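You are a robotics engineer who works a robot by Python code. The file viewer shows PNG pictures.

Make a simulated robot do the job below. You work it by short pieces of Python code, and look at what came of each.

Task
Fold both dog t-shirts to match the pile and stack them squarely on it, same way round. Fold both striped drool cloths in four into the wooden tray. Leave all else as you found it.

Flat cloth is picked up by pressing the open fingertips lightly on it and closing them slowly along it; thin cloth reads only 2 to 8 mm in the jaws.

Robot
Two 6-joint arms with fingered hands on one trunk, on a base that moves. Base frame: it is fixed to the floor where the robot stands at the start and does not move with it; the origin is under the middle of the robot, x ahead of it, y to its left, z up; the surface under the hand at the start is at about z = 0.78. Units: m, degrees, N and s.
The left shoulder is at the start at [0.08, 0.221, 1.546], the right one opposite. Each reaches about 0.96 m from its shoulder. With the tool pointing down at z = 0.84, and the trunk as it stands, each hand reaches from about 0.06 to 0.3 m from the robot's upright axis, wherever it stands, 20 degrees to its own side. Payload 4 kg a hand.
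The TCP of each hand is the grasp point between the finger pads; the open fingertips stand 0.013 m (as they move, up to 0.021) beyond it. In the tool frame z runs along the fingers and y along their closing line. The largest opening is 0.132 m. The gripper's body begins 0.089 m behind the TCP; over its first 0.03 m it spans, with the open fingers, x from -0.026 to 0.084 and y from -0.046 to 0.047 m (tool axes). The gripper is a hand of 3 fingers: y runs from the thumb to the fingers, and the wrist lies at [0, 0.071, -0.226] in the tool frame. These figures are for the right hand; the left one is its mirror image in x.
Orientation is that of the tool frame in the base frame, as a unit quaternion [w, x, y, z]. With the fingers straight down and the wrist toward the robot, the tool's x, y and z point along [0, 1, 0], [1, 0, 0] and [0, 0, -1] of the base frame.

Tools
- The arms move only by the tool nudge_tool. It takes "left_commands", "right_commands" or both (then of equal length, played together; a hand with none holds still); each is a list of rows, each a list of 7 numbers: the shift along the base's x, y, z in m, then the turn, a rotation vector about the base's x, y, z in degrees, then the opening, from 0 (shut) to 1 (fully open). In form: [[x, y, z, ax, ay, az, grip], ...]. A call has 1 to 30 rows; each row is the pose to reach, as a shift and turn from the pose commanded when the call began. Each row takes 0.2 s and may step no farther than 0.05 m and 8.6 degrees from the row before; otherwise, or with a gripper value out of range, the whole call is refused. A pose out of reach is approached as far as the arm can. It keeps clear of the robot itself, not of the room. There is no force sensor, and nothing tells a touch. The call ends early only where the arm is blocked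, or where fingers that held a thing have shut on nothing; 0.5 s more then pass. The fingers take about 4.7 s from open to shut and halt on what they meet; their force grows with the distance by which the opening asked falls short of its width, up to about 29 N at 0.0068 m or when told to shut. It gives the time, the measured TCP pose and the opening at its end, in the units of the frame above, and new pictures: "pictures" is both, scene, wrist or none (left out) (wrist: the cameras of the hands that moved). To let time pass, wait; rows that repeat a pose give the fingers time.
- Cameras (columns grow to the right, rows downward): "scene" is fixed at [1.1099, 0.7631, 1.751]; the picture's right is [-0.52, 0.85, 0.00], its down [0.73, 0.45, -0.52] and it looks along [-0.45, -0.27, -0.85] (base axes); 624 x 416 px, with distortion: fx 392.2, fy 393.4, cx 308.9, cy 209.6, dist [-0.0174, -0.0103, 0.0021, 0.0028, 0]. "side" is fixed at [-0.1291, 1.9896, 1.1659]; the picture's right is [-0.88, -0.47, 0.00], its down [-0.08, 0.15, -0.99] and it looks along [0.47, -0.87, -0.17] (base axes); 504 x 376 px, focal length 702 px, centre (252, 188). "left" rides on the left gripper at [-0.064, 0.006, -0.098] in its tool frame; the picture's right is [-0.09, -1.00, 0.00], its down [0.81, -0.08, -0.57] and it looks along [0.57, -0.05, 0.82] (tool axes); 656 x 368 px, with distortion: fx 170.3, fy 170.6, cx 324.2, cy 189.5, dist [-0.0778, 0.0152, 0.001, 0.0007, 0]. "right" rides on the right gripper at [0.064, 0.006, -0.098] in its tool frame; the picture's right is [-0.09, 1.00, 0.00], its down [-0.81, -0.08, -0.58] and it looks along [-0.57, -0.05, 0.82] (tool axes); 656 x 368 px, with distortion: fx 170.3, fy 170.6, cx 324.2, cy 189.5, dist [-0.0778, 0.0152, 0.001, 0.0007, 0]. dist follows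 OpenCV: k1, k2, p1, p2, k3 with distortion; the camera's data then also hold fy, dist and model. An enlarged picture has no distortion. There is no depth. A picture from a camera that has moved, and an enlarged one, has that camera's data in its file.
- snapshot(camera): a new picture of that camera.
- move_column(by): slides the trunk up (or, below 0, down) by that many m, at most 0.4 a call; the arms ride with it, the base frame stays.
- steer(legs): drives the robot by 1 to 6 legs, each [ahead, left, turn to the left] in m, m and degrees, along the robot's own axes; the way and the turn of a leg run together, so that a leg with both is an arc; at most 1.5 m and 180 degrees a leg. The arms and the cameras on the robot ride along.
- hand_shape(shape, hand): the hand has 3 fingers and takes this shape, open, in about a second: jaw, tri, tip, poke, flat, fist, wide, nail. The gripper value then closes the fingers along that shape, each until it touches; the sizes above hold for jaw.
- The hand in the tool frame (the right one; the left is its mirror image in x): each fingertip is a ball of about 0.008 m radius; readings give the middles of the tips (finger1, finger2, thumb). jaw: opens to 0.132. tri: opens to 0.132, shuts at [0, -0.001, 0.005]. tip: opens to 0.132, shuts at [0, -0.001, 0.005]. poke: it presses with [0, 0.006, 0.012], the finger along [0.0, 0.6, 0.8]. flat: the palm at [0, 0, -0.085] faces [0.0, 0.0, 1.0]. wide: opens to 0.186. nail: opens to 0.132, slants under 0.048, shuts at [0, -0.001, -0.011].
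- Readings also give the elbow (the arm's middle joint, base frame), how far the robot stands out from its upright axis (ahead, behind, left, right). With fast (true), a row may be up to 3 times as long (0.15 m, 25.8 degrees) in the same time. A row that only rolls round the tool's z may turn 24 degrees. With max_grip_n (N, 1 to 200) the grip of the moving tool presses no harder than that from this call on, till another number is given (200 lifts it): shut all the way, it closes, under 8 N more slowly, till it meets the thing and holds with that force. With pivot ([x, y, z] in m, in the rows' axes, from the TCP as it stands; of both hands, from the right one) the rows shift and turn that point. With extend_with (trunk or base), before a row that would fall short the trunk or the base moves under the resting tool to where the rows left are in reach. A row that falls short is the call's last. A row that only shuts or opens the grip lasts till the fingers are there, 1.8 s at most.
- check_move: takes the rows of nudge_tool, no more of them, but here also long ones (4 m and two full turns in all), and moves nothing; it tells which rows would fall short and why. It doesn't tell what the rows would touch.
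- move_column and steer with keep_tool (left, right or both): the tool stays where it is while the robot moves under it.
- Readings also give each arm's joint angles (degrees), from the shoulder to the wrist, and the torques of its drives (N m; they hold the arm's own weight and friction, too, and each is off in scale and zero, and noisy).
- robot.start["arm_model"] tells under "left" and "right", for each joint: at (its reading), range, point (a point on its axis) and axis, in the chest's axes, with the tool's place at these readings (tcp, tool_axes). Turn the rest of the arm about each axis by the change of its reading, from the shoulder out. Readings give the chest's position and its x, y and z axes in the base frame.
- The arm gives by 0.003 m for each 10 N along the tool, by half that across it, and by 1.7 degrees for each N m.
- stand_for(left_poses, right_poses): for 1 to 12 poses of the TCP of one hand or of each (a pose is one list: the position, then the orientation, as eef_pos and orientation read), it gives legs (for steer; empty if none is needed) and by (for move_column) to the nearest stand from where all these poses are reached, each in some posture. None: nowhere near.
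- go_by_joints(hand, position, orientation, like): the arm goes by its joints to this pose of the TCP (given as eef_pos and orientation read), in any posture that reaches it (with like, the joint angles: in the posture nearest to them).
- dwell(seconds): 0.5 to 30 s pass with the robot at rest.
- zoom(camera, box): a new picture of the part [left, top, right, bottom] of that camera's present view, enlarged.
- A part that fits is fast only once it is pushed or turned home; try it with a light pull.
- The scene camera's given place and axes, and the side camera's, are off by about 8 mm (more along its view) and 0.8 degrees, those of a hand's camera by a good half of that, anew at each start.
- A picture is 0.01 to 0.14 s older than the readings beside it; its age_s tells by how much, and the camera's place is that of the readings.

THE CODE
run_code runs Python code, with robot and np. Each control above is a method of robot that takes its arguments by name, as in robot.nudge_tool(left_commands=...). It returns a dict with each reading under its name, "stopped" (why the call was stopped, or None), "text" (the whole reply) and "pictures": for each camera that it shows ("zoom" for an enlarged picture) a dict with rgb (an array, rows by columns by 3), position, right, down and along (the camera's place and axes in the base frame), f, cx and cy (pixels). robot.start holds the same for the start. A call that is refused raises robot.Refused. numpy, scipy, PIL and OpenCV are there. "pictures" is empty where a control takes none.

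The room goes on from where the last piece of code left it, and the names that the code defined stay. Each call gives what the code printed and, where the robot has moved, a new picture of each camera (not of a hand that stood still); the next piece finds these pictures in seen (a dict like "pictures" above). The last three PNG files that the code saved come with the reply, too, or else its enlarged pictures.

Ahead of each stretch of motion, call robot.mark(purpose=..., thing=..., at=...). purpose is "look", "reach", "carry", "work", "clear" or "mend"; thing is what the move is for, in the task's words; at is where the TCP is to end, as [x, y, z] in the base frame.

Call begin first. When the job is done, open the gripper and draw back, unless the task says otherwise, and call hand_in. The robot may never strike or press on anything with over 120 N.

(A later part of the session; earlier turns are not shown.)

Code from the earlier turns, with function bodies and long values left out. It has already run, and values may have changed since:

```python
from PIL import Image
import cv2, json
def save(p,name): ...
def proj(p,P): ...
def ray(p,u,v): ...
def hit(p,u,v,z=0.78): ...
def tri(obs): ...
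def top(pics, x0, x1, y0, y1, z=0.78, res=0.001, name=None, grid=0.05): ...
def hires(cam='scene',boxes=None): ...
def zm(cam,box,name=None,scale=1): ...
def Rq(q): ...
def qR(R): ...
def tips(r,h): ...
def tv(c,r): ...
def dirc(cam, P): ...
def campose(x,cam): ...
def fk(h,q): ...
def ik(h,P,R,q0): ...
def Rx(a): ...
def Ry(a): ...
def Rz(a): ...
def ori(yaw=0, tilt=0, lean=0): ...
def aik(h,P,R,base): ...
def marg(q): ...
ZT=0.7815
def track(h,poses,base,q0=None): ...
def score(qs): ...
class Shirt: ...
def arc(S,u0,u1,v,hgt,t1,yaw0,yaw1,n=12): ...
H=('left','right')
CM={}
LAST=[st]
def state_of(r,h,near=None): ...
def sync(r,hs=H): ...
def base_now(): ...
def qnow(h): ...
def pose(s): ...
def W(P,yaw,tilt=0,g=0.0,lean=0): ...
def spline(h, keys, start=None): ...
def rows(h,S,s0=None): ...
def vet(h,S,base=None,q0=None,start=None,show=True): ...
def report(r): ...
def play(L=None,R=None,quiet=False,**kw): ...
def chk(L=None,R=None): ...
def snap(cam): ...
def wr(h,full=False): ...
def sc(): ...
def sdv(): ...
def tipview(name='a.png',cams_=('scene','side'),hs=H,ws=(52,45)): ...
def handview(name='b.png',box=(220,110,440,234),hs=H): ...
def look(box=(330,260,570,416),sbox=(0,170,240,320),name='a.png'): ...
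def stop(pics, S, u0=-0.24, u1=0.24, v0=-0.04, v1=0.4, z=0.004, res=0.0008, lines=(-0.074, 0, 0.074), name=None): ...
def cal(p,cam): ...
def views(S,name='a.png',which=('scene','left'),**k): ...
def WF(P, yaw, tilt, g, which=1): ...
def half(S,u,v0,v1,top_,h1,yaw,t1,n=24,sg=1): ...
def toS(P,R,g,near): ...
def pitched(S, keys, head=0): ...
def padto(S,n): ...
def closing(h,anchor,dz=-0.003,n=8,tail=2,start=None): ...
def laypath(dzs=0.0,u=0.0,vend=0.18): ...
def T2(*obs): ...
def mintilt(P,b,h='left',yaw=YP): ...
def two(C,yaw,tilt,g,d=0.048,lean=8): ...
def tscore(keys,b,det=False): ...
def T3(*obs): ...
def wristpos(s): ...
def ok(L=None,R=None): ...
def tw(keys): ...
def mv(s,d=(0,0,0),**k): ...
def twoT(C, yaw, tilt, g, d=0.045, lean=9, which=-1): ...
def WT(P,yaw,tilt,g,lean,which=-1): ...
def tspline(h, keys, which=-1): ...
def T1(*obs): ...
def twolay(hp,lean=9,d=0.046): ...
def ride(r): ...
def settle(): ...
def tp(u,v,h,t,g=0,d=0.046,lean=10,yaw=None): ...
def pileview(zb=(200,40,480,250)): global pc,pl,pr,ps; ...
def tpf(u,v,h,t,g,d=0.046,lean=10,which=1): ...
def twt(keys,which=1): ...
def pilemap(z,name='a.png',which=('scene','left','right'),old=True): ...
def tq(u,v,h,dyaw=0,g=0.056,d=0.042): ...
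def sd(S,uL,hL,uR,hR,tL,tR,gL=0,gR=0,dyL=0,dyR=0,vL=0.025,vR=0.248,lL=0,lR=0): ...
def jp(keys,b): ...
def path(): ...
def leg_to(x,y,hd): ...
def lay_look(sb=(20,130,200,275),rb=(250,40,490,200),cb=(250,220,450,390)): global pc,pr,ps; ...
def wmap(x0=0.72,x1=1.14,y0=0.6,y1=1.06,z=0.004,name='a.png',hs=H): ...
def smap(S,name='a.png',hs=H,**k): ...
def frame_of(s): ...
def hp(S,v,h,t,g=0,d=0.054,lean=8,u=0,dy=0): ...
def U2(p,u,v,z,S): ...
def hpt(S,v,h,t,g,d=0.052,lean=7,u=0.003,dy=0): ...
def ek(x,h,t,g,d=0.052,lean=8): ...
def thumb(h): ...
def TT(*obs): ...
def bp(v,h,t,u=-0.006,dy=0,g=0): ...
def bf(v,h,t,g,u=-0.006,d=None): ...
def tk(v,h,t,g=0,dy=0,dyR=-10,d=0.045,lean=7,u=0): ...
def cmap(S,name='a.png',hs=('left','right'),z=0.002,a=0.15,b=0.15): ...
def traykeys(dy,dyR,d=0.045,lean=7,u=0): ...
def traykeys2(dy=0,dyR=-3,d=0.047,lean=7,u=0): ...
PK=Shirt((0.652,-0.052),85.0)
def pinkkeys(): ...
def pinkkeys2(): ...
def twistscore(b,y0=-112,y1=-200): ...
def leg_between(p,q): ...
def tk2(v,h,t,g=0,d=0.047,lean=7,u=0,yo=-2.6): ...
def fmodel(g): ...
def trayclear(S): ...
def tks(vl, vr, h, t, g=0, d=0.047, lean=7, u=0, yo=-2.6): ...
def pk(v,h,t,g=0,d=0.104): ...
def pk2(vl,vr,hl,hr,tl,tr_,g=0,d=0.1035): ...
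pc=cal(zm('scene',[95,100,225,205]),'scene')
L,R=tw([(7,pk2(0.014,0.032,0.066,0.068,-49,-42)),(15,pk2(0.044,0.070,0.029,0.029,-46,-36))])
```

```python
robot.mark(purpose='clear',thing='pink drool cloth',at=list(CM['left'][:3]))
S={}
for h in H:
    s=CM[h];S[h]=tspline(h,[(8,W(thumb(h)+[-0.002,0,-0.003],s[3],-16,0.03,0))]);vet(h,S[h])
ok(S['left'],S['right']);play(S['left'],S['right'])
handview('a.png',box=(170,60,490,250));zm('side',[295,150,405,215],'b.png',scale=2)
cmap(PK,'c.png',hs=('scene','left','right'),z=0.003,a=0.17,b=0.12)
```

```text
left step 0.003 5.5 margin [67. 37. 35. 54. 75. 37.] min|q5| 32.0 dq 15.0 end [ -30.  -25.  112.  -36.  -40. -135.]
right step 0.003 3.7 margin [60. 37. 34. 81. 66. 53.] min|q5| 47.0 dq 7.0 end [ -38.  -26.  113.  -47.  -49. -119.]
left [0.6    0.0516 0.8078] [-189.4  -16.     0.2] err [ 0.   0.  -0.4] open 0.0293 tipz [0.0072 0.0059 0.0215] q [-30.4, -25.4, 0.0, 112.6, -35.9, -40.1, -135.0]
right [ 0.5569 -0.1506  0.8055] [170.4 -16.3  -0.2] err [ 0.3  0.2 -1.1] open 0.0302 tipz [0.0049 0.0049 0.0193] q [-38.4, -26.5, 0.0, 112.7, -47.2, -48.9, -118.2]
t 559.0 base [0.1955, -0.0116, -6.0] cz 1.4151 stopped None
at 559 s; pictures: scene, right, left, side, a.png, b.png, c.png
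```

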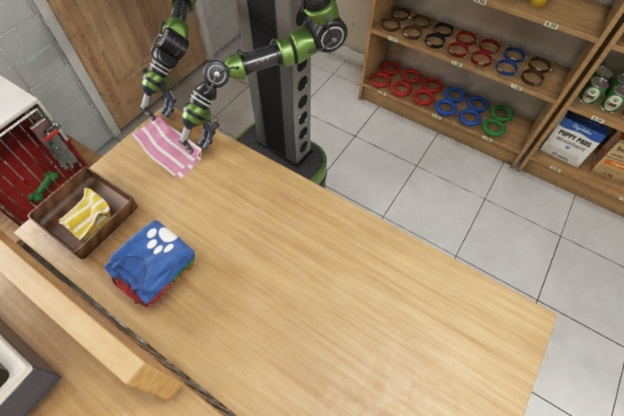

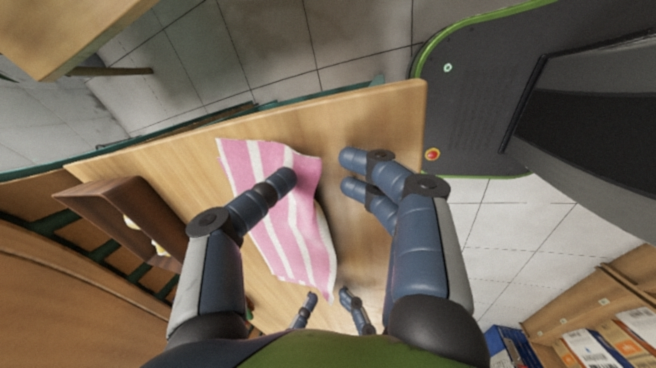

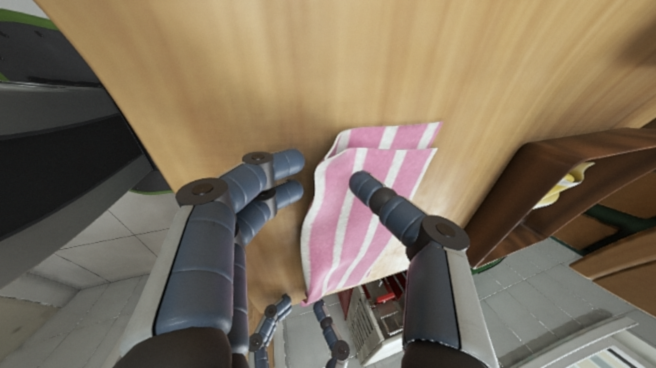

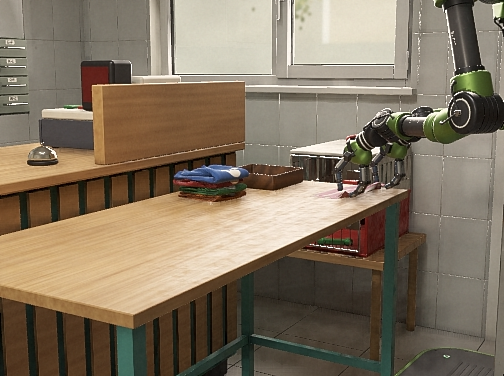

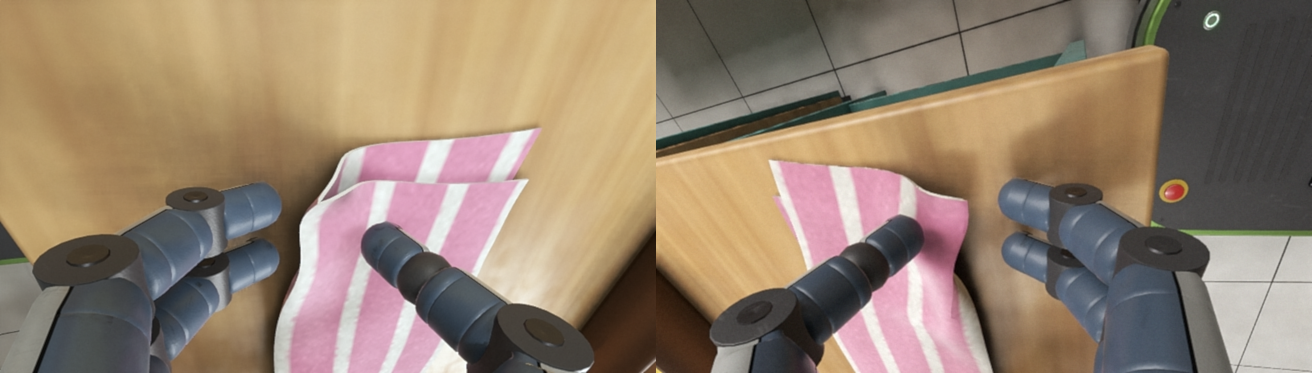

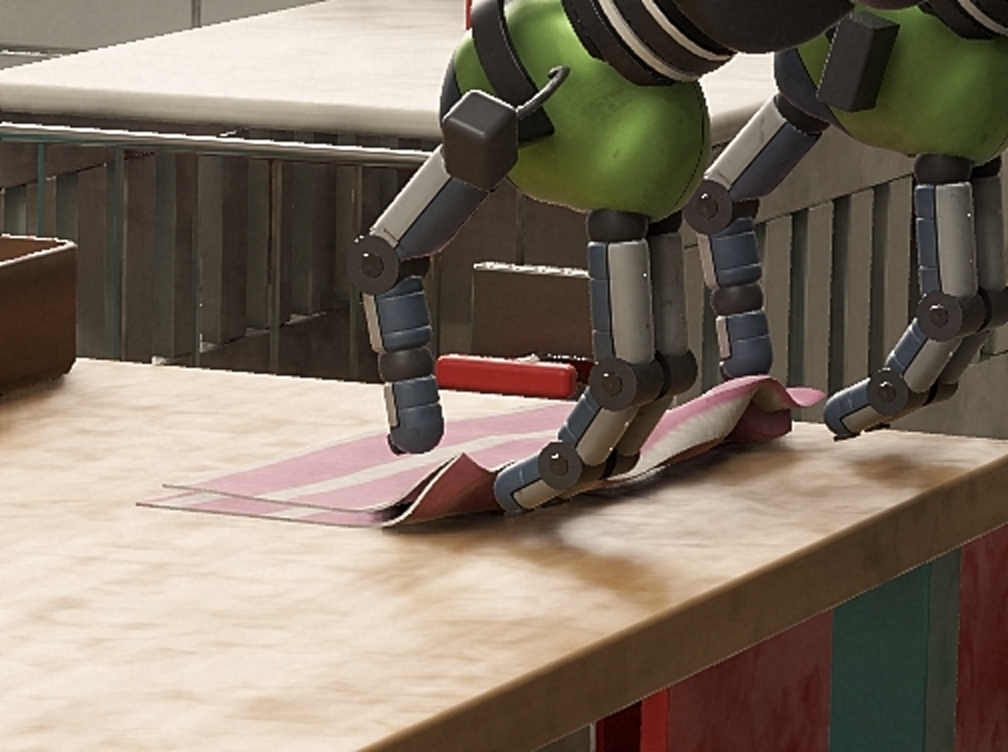

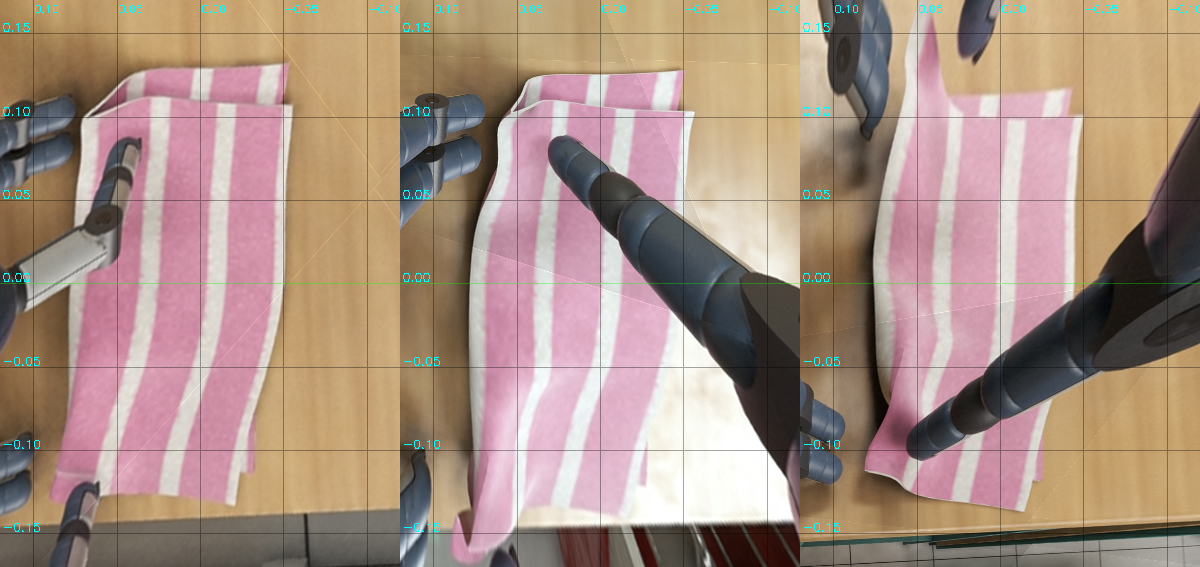

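```python
def fing(u,v,tz,yaw=-189,tilt=-7,g=0.026): return WT(PK.P(u,v,tz+0.008),yaw,tilt,g,0,1)
robot.mark(purpose='mend',thing='pink drool cloth',at=list(fing(0.085,-0.018,0.003)[:3]))
L=spline('left',[(4,fing(0.092,0.075,0.033,tilt=-12,g=0.028)),(11,fing(0.058,-0.012,0.022)),(16,fing(0.058,-0.018,0.0042)),(22,fing(0.072,-0.019,0.0034))])
R=spline('right',[(8,mv(CM['right'],(0.012,0.0,0.045),tilt=-8))])
vet('left',L);vet('right',R);ok(L,padto(R,len(L)));play(L,R)
cmap(PK,'c.png',hs=('scene','left','right'),z=0.003,a=0.17,b=0.12);handview('a.png',hs=('left',));zm('side',[295,150,405,215],'b.png',scale=2)
```

```text
left step 0.019 1.3 margin [ 77.  41.  31. 128.  62.  19.] min|q5| 40.0 dq 3.0 end [ -23.   -5.   98.  -20.  -49. -153.]
right step 0.009 1.5 margin [ 69.  40.  27. 117.  55.  34.] min|q5| 49.0 dq 4.0 end [ -32.  -22.  120.  -30.  -60. -138.]
left [0.6977 0.0148 0.7999] [-1.892e+02 -7.000e+00  1.000e-01] err [ 0.  -0.  -0.6] open 0.0262 tipz [0.0032 0.003  0.0093] q [-23.2, -5.6, 0.0, 98.2, -19.3, -48.9, -153.0]
right [ 0.5695 -0.1511  0.85  ] [170.7  -8.1  -0. ] err [ 0.9 -0.3 -1.6] open 0.0302 tipz [0.0525 0.0524 0.0604] q [-32.1, -22.0, 0.0, 120.0, -30.0, -59.4, -138.4]
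t 563.8 base [0.1955, -0.0116, -6.0] cz 1.4151 stopped None
at 564 s; pictures: scene, right, left, side, c.png, a.png, b.png
```

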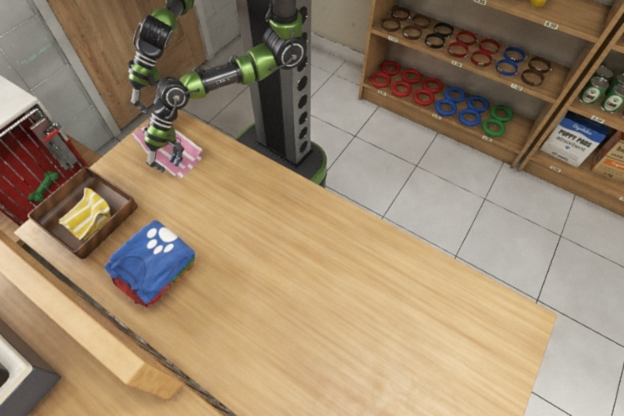

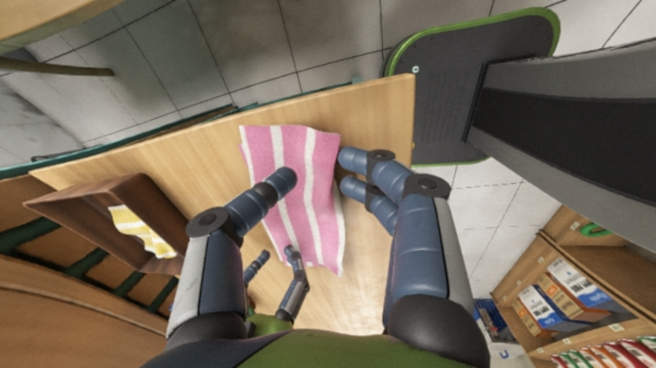

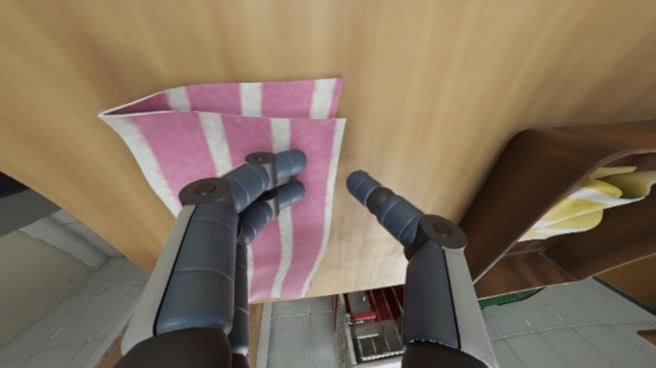

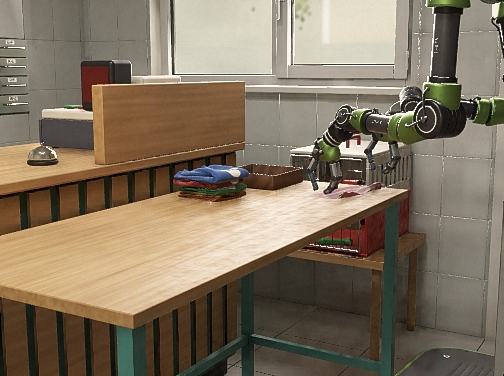

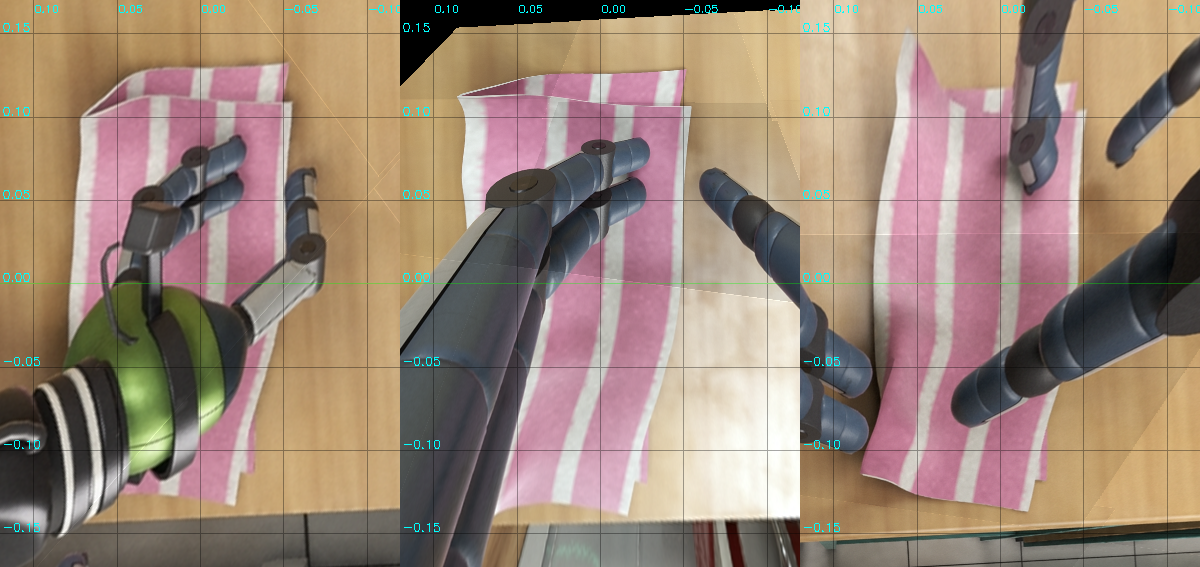

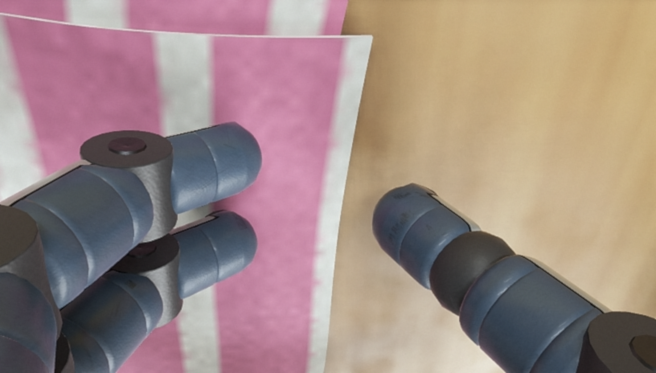

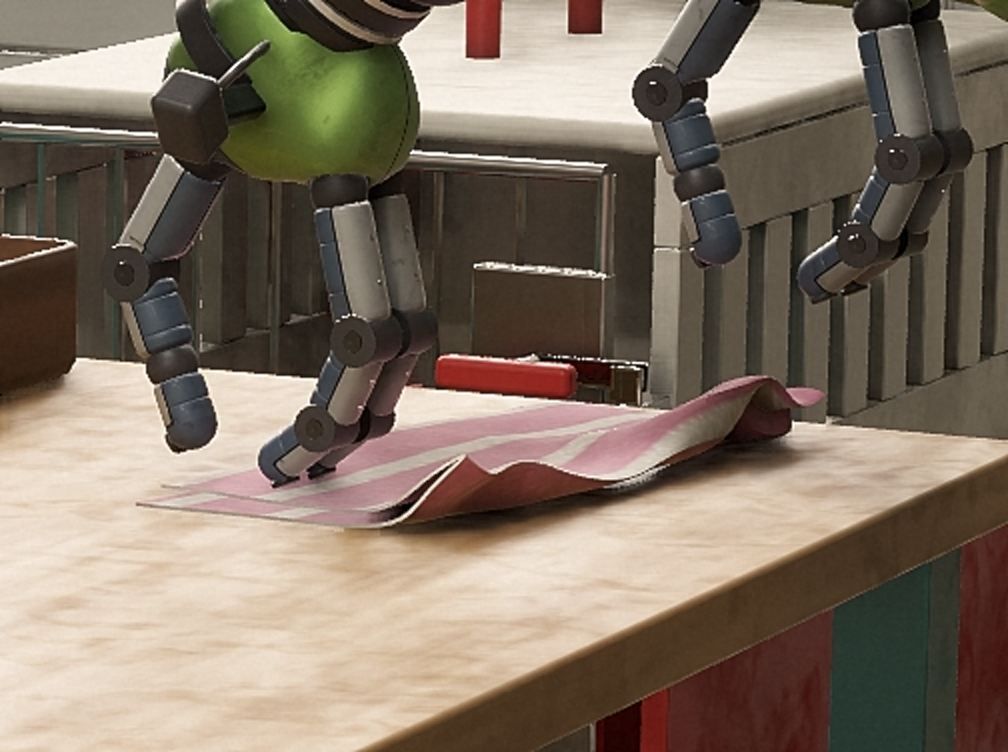

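```python
L=spline('left',[(2,fing(0.0725,-0.019,0.0025)),(8,fing(0.085,-0.020,0.0022))])
play(L)
cmap(PK,'c.png',hs=('scene','left','right'),z=0.003,a=0.17,b=0.12);zm('side',[295,150,405,215],'b.png',scale=2)
```

```text
left [0.6996 0.0273 0.7987] [-1.892e+02 -7.000e+00  1.000e-01] err [-0.2 -0.4 -0.6] open 0.0261 tipz [0.002  0.0018 0.0081] q [-21.2, -6.2, 0.0, 98.6, -17.6, -48.0, -155.5]
right [ 0.5694 -0.1511  0.85  ] [ 1.707e+02 -8.200e+00 -1.000e-01] err [ 0.8 -0.3 -1.6] open 0.0302 tipz [0.0524 0.0524 0.0604] q [-32.1, -22.0, 0.0, 120.0, -30.0, -59.4, -138.4]
t 565.7 base [0.1955, -0.0116, -6.0] cz 1.4151 stopped None
at 566 s; pictures: scene, left, side, c.png, b.png
```

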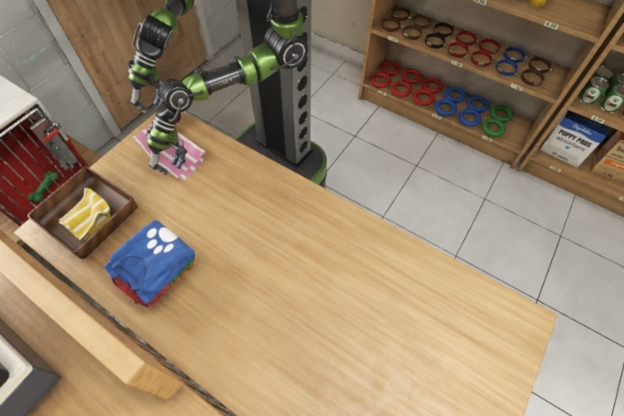

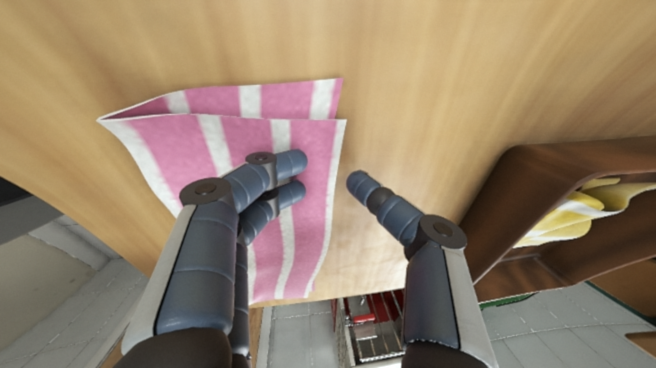

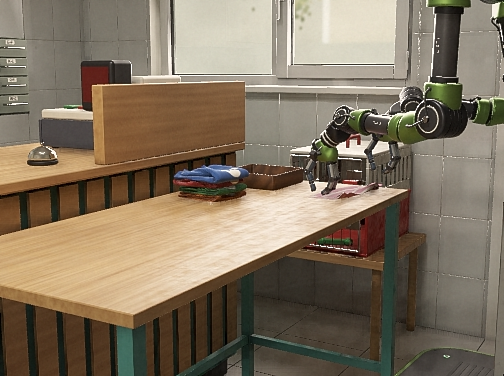

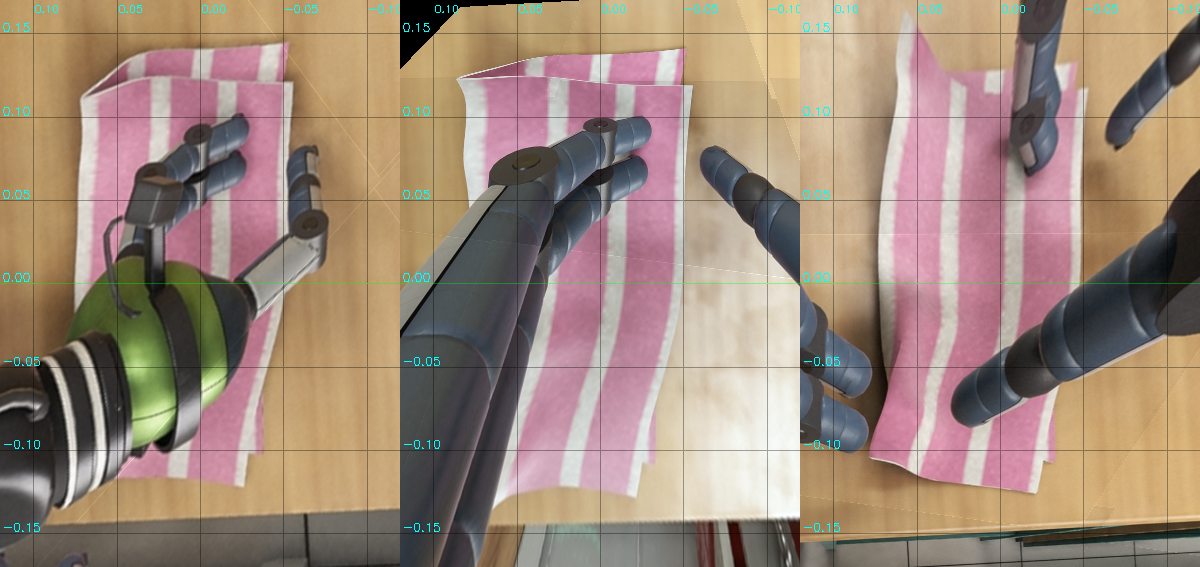

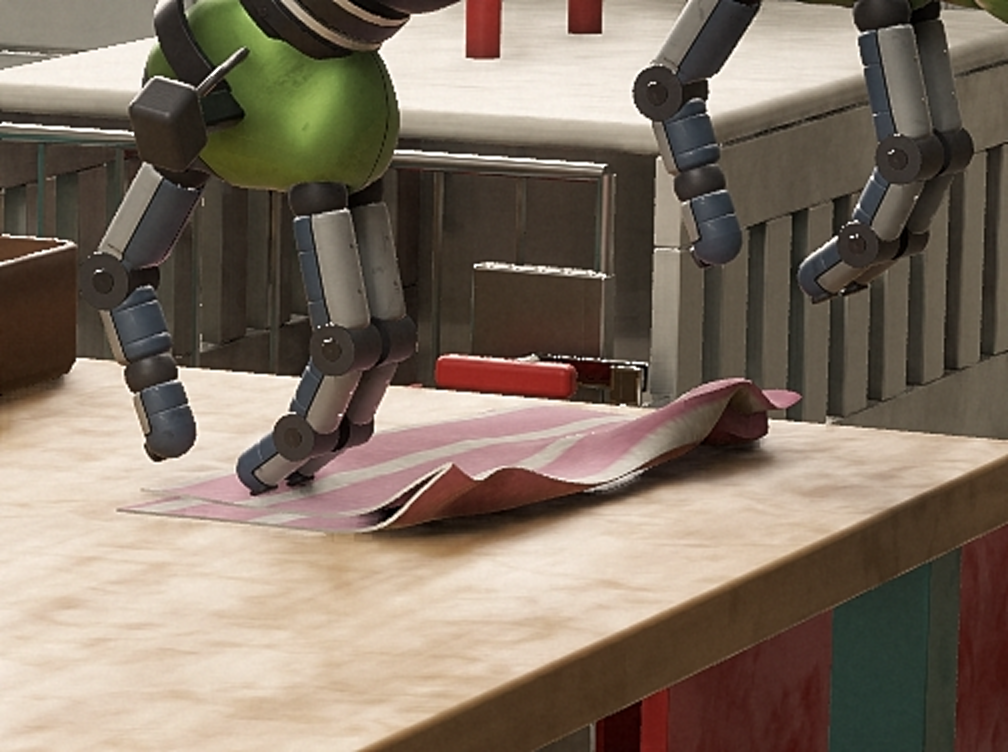

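```python
def fingR(u,v,tz,yaw=172,tilt=-4,g=0.085): return WT(PK.P(u,v,tz+0.008),yaw,tilt,g,0,1)
R=spline('right',[(16,fingR(-0.085,-0.040,0.012))])
vet('right',R);ok(None,R);play(None,R)
zm('right',[340,100,460,220],'a.png',scale=2)
views(PK,'b.png',('scene','right'),u0=-0.135,u1=-0.035,v0=-0.075,v1=0.015,z=0.002,res=0.0002,lines=(0,))
print([np.round(np.r_[PK.uv(t),t[2]-ZT],4) for t in tips(LAST[0],'right')])
```

```text
right step 0.016 0.4 margin [ 75.  44.  27. 134.  55.  21.] min|q5| 54.0 dq 3.0 end [ -21.    4.   89.  -20.  -54. -151.]
left [0.6994 0.0277 0.7988] [-1.892e+02 -7.000e+00  1.000e-01] err [-0.4  0.  -0.5] open 0.0259 tipz [0.0021 0.0019 0.0082] q [-21.2, -6.3, 0.0, 98.8, -17.6, -48.1, -155.5]
right [ 0.7349 -0.1474  0.8089] [172.   -4.2   0.2] err [ 0.4 -0.2 -1.1] open 0.085 tipz [0.0109 0.0112 0.0191] q [-21.1, 4.0, 0.0, 89.9, -20.0, -53.8, -151.1]
t 569.3 base [0.1955, -0.0116, -6.0] cz 1.4151 stopped None
[array([-0.0968, -0.0411,  0.0189]), array([-0.0731, -0.0425,  0.0192]), array([-0.0906, -0.1423,  0.0271])]
at 569 s; pictures: scene, right, side, a.png, b.png
```

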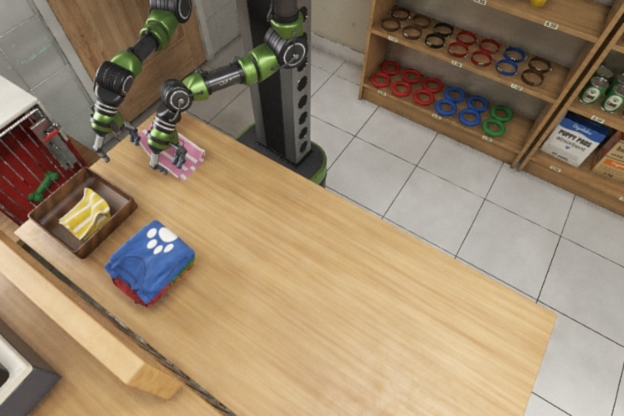

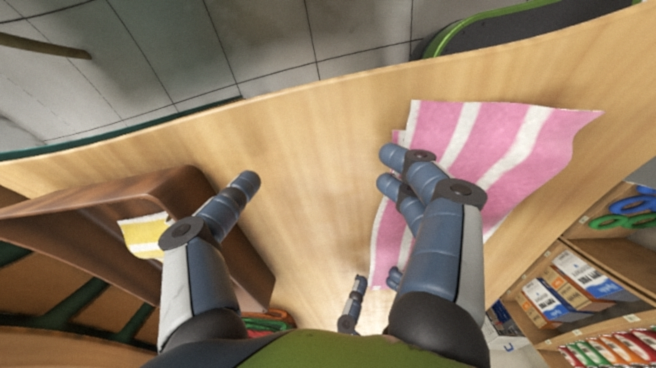

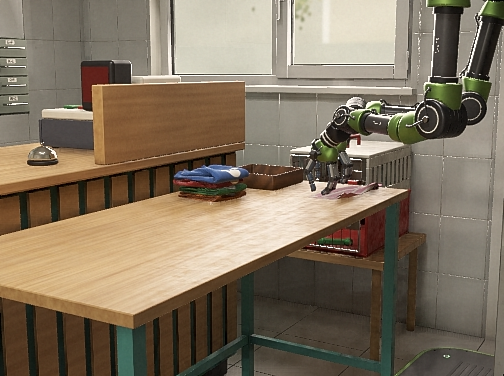

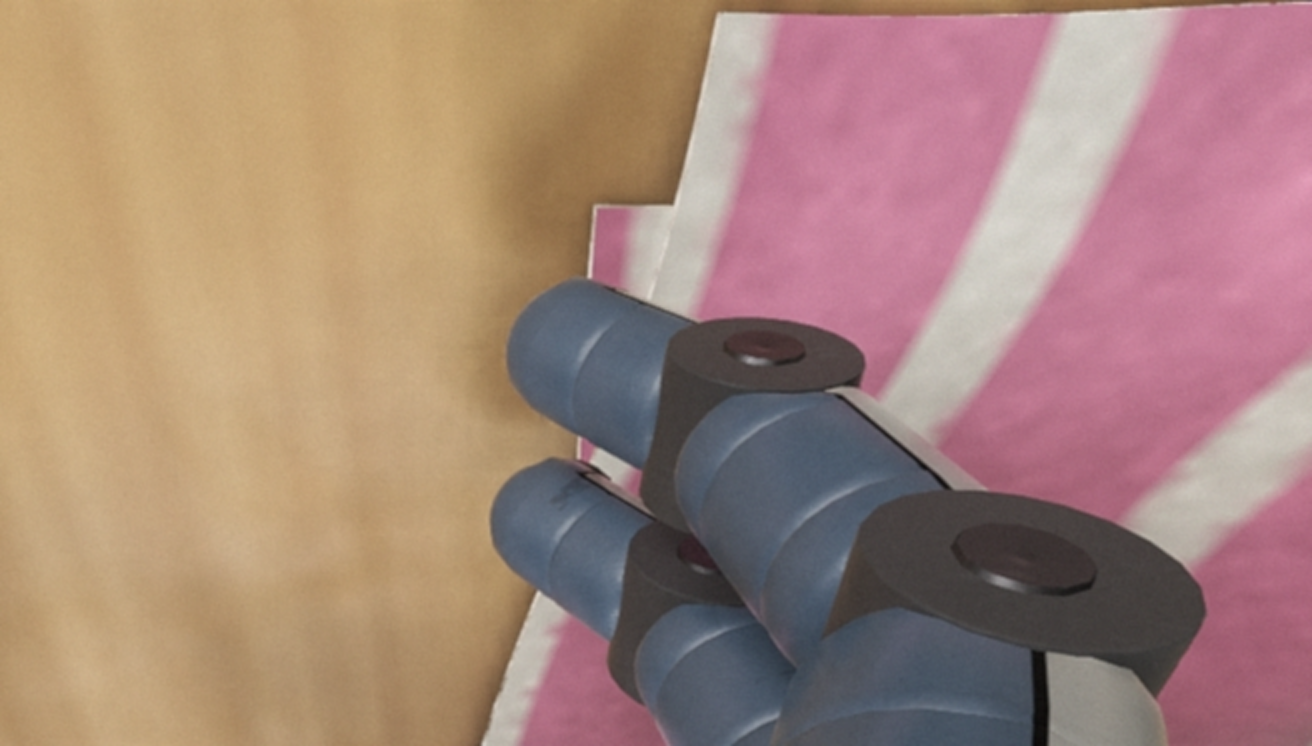

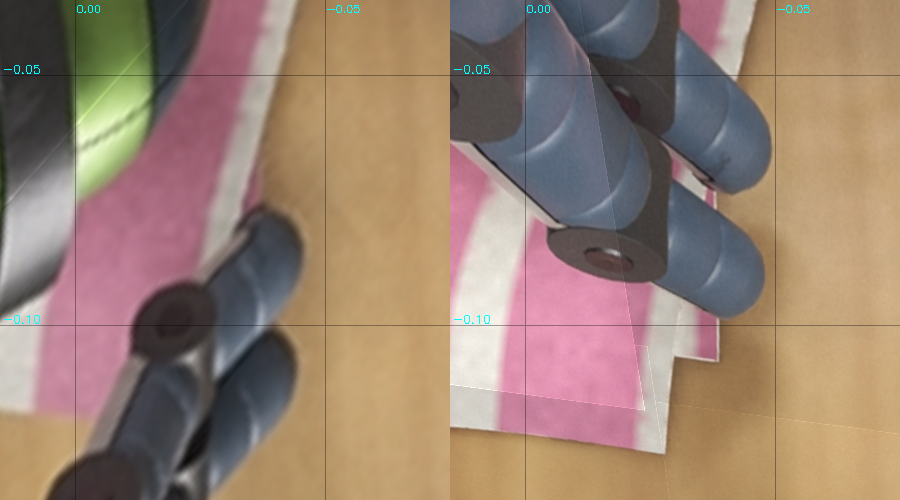

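```python
p0=zm('right',[340,100,460,220]);pr=cal(p0,'right')
def proj1(p,X):
    d=np.array(X)-p['position'];z=d@p['along'];return np.array([p['cx']+p['f']*(d@p['right'])/z,p['cy']+p['f']*(d@p['down'])/z]),z
im=cv2.resize(pr['rgb'],None,fx=2,fy=2,interpolation=cv2.INTER_CUBIC).copy()
print(np.round(PK.uv(pr['position']),3),pr['position'][2]-ZT)
for t in tips(LAST[0],'right')[:2]:
    c,z=proj1(pr,t);cv2.circle(im,tuple((2*c+0.5).astype(int)),int(2*pr['f']*0.008/z),(255,255,0),1)
    g=t.copy();g[2]=ZT+0.001;c,z=proj1(pr,g);cv2.drawMarker(im,tuple((2*c+0.5).astype(int)),(255,0,0),cv2.MARKER_CROSS,14,1)
Image.fromarray(im).save('a.png')
zm('side',[305,165,355,200],'b.png',scale=2)
```

```text
[-0.146 -0.072] 0.1235176305307013
at 569 s; pictures: a.png, b.png
```

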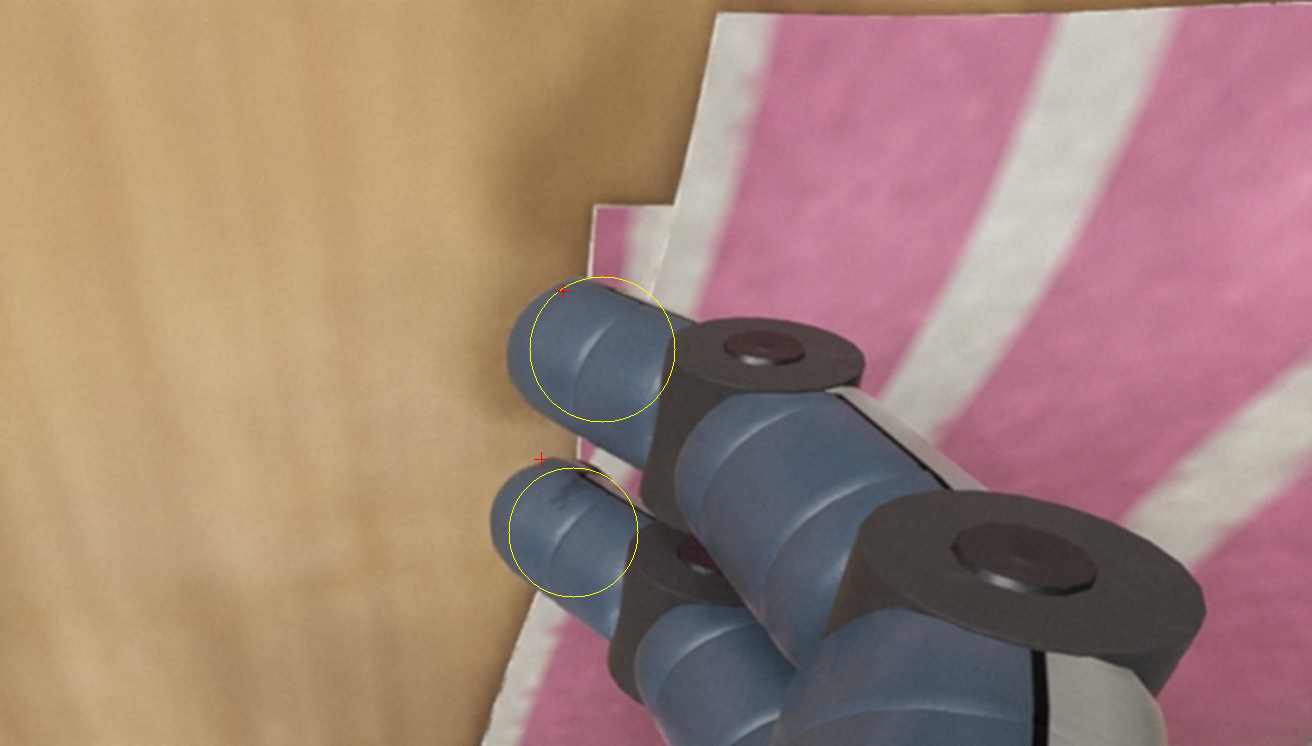

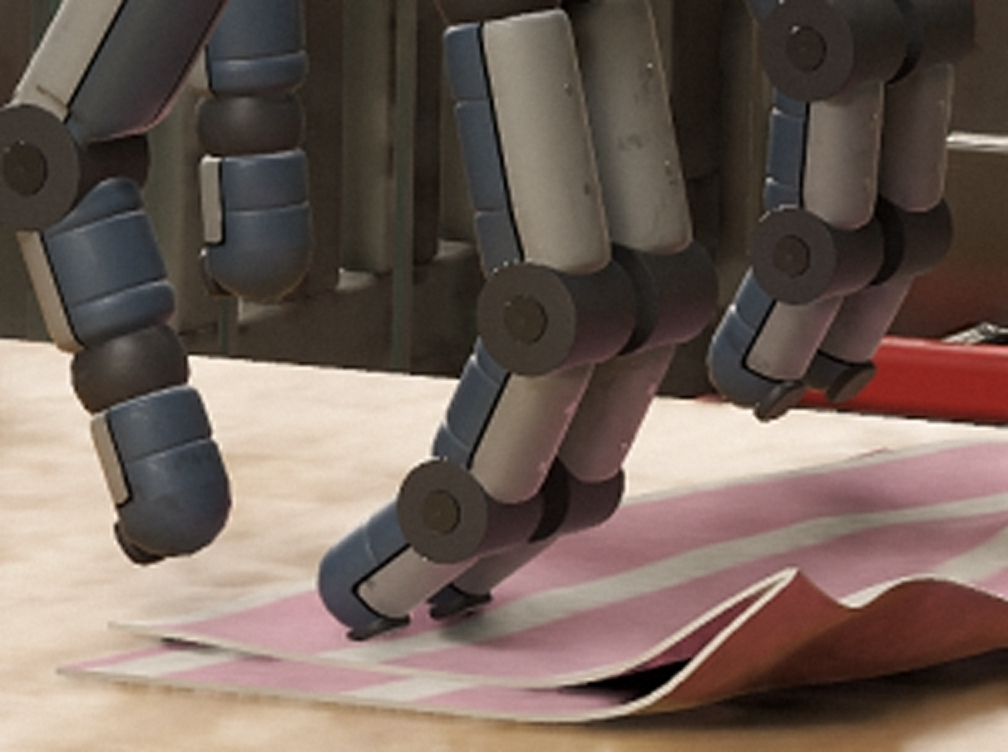

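```python
def outerR(u,v,tz,yaw=167,tilt=-4,g=0.085,lean=-8):
    s=WT(PK.P(u,v,tz+0.008),yaw,tilt,g,lean,1);s[:3]-=pose(s)[1]@np.array([0.012,0,0]);return s
R=spline('right',[(4,outerR(-0.101,-0.0345,0.009)),(8,outerR(-0.101,-0.0345,0.0005))]);vet('right',R);ok(None,R);play(None,R)
print([np.round(np.r_[PK.uv(t),t[2]-ZT],4) for t in tips(LAST[0],'right')])
zm('right',[340,100,460,220],'a.png',scale=2)
```

```text
right step 0.004 3.2 margin [ 86.  68.  55. 144.  61.  21.] min|q5| 49.0 dq 2.0 end [ -17.    2.   90.  -14.  -49. -148.]
left [0.6994 0.0277 0.799 ] [-1.892e+02 -7.000e+00  1.000e-01] err [-0.4  0.  -0.3] open 0.0253 tipz [0.0005 0.0008 0.0084] q [-21.2, -6.3, 0.0, 98.7, -17.6, -48.1, -155.5]
right [ 0.7296 -0.1567  0.7999] [167.2  -4.   -7.6] err [ 0.4 -0.1 -0.2] open 0.0848 tipz [0.0005 0.0041 0.0099] q [-16.9, 1.5, 0.0, 91.0, -14.6, -49.9, -148.1]
t 571.3 base [0.1955, -0.0116, -6.1] cz 1.4151 stopped None
[array([-0.101 , -0.0362,  0.0085]), array([-0.0778, -0.0395,  0.0121]), array([-0.1046, -0.1374,  0.0179])]
at 571 s; pictures: scene, right, side, a.png
```

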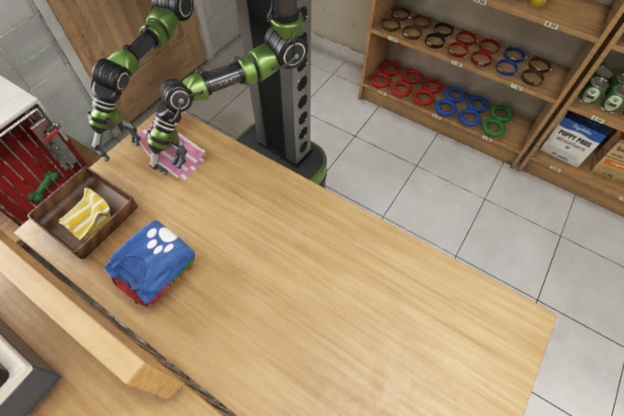

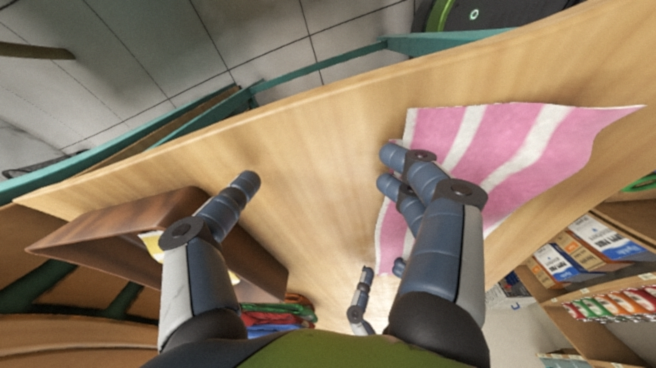

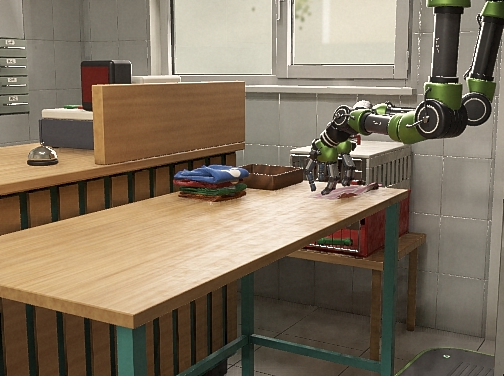

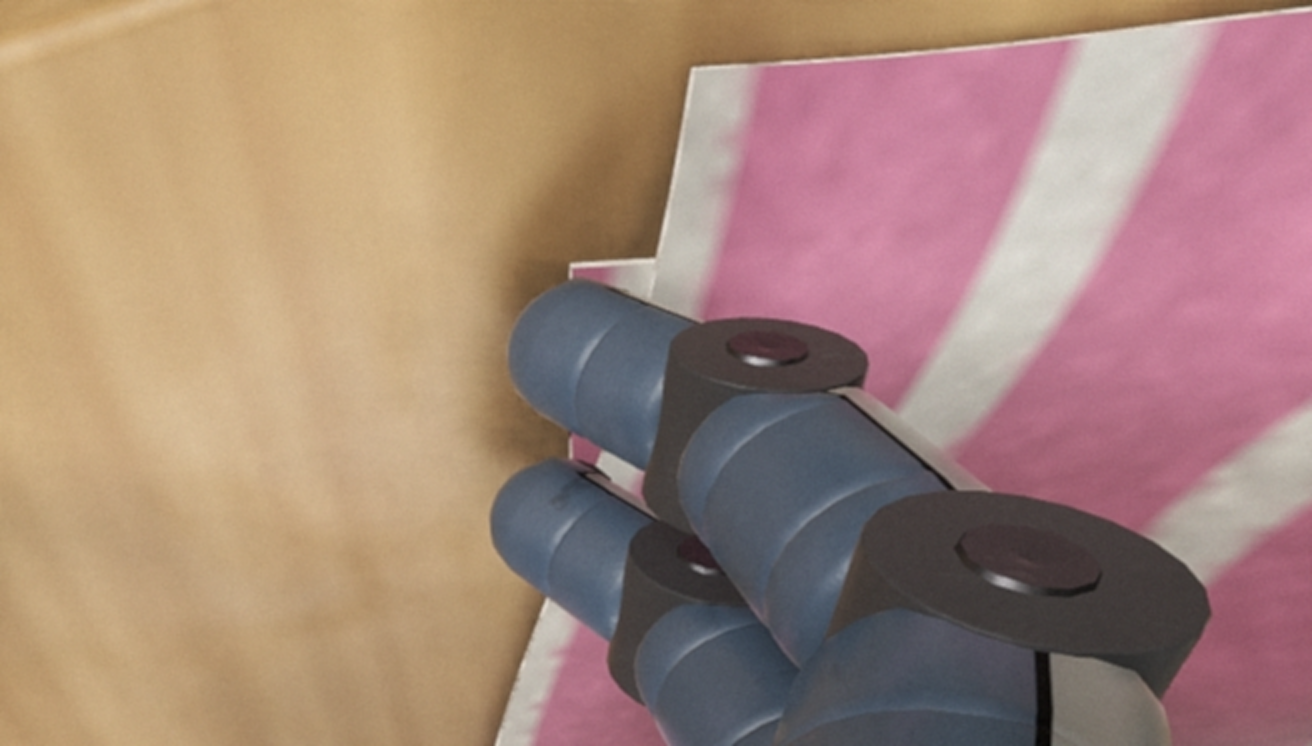

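```python
R=spline('right',[(2,mv(CM['right'],(0,0,-0.0013))),(9,mv(CM['right'],(0,0,-0.0013)))])
L=spline('left',[(2,CM['left'].copy()),(9,fing(0.098,-0.021,0.0023))])
play(L,R)
cmap(PK,'c.png',hs=('scene','left','right'),z=0.003,a=0.17,b=0.12);zm('side',[295,150,405,215],'b.png',scale=2);zm('right',[340,100,460,220],'a.png')
```

```text
left [0.7018 0.0404 0.7988] [-1.892e+02 -7.000e+00  1.000e-01] err [-0.1 -0.2 -0.6] open 0.0267 tipz [0.0016 0.0021 0.0082] q [-19.0, -6.8, 0.0, 99.2, -15.6, -47.5, -158.2]
right [ 0.7301 -0.1567  0.8   ] [167.2  -3.9  -7.9] err [ 0.9 -0.1  1.2] open 0.0851 tipz [0.0002 0.0044 0.0099] q [-16.7, 1.6, 0.0, 90.9, -14.1, -49.9, -148.4]
t 573.5 base [0.1955, -0.0116, -6.1] cz 1.4152 stopped None
at 574 s; pictures: scene, left, side, c.png, b.png, a.png
```

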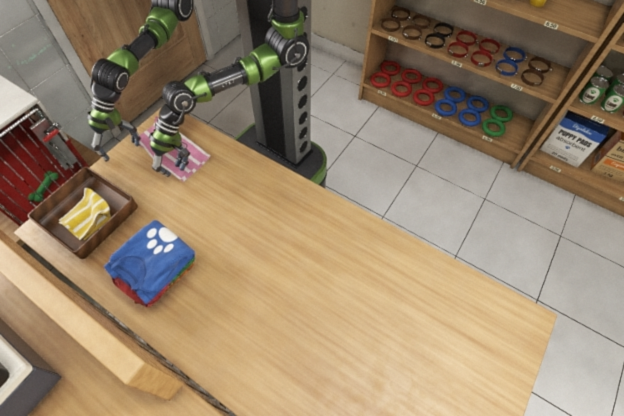

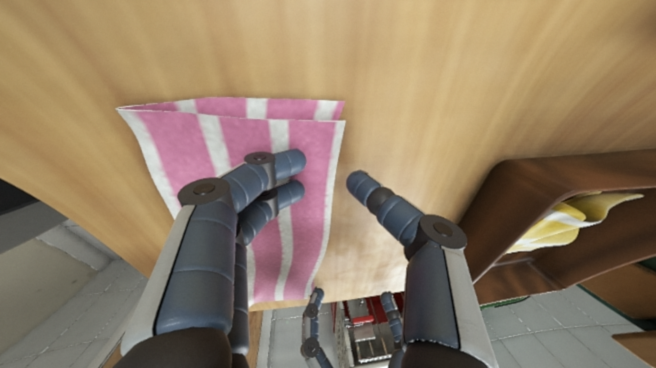

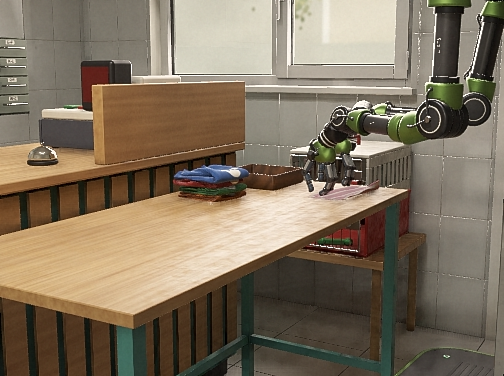

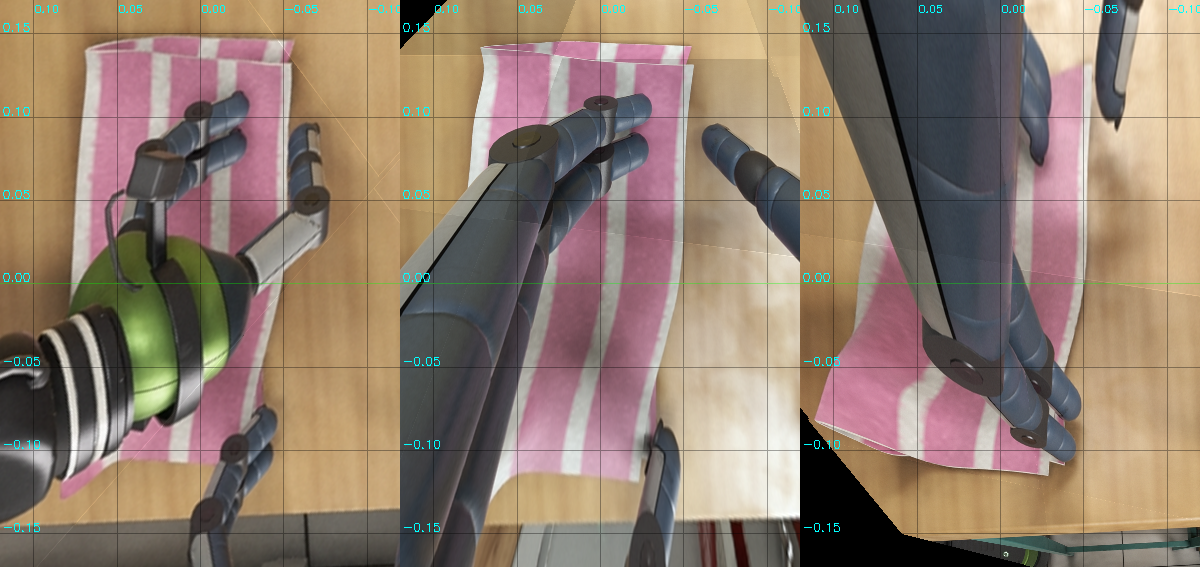

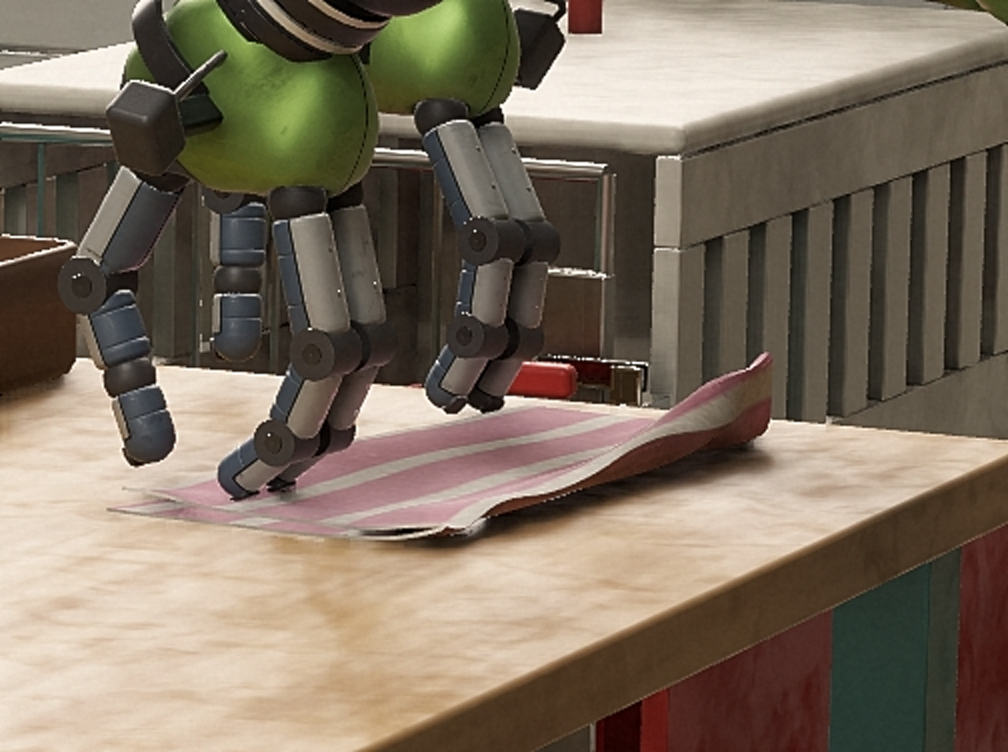

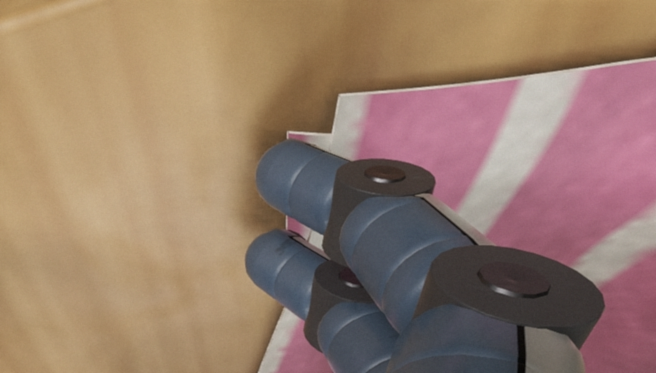

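```python
L=spline('left',[(7,fing(0.109,-0.022,0.0023))])
play(L)
cmap(PK,'c.png',hs=('scene','left','right'),z=0.003,a=0.17,b=0.12);zm('side',[295,150,405,215],'b.png',scale=2);zm('right',[340,70,656,250],'a.png',scale=2)
```

```text
left [0.7036 0.0514 0.7991] [-189.2   -7.1    0.2] err [-0.3 -0.  -0.3] open 0.0267 tipz [0.002  0.0024 0.0085] q [-17.2, -7.3, 0.0, 99.7, -13.9, -47.0, -160.7]
right [ 0.7299 -0.1567  0.7998] [167.2  -3.9  -7.9] err [ 0.7 -0.1  1. ] open 0.085 tipz [0.     0.0042 0.0097] q [-16.8, 1.6, 0.0, 90.9, -14.1, -49.9, -148.3]
t 575.4 base [0.1955, -0.0115, -6.0] cz 1.4152 stopped None
at 575 s; pictures: scene, left, side, c.png, b.png, a.png
```

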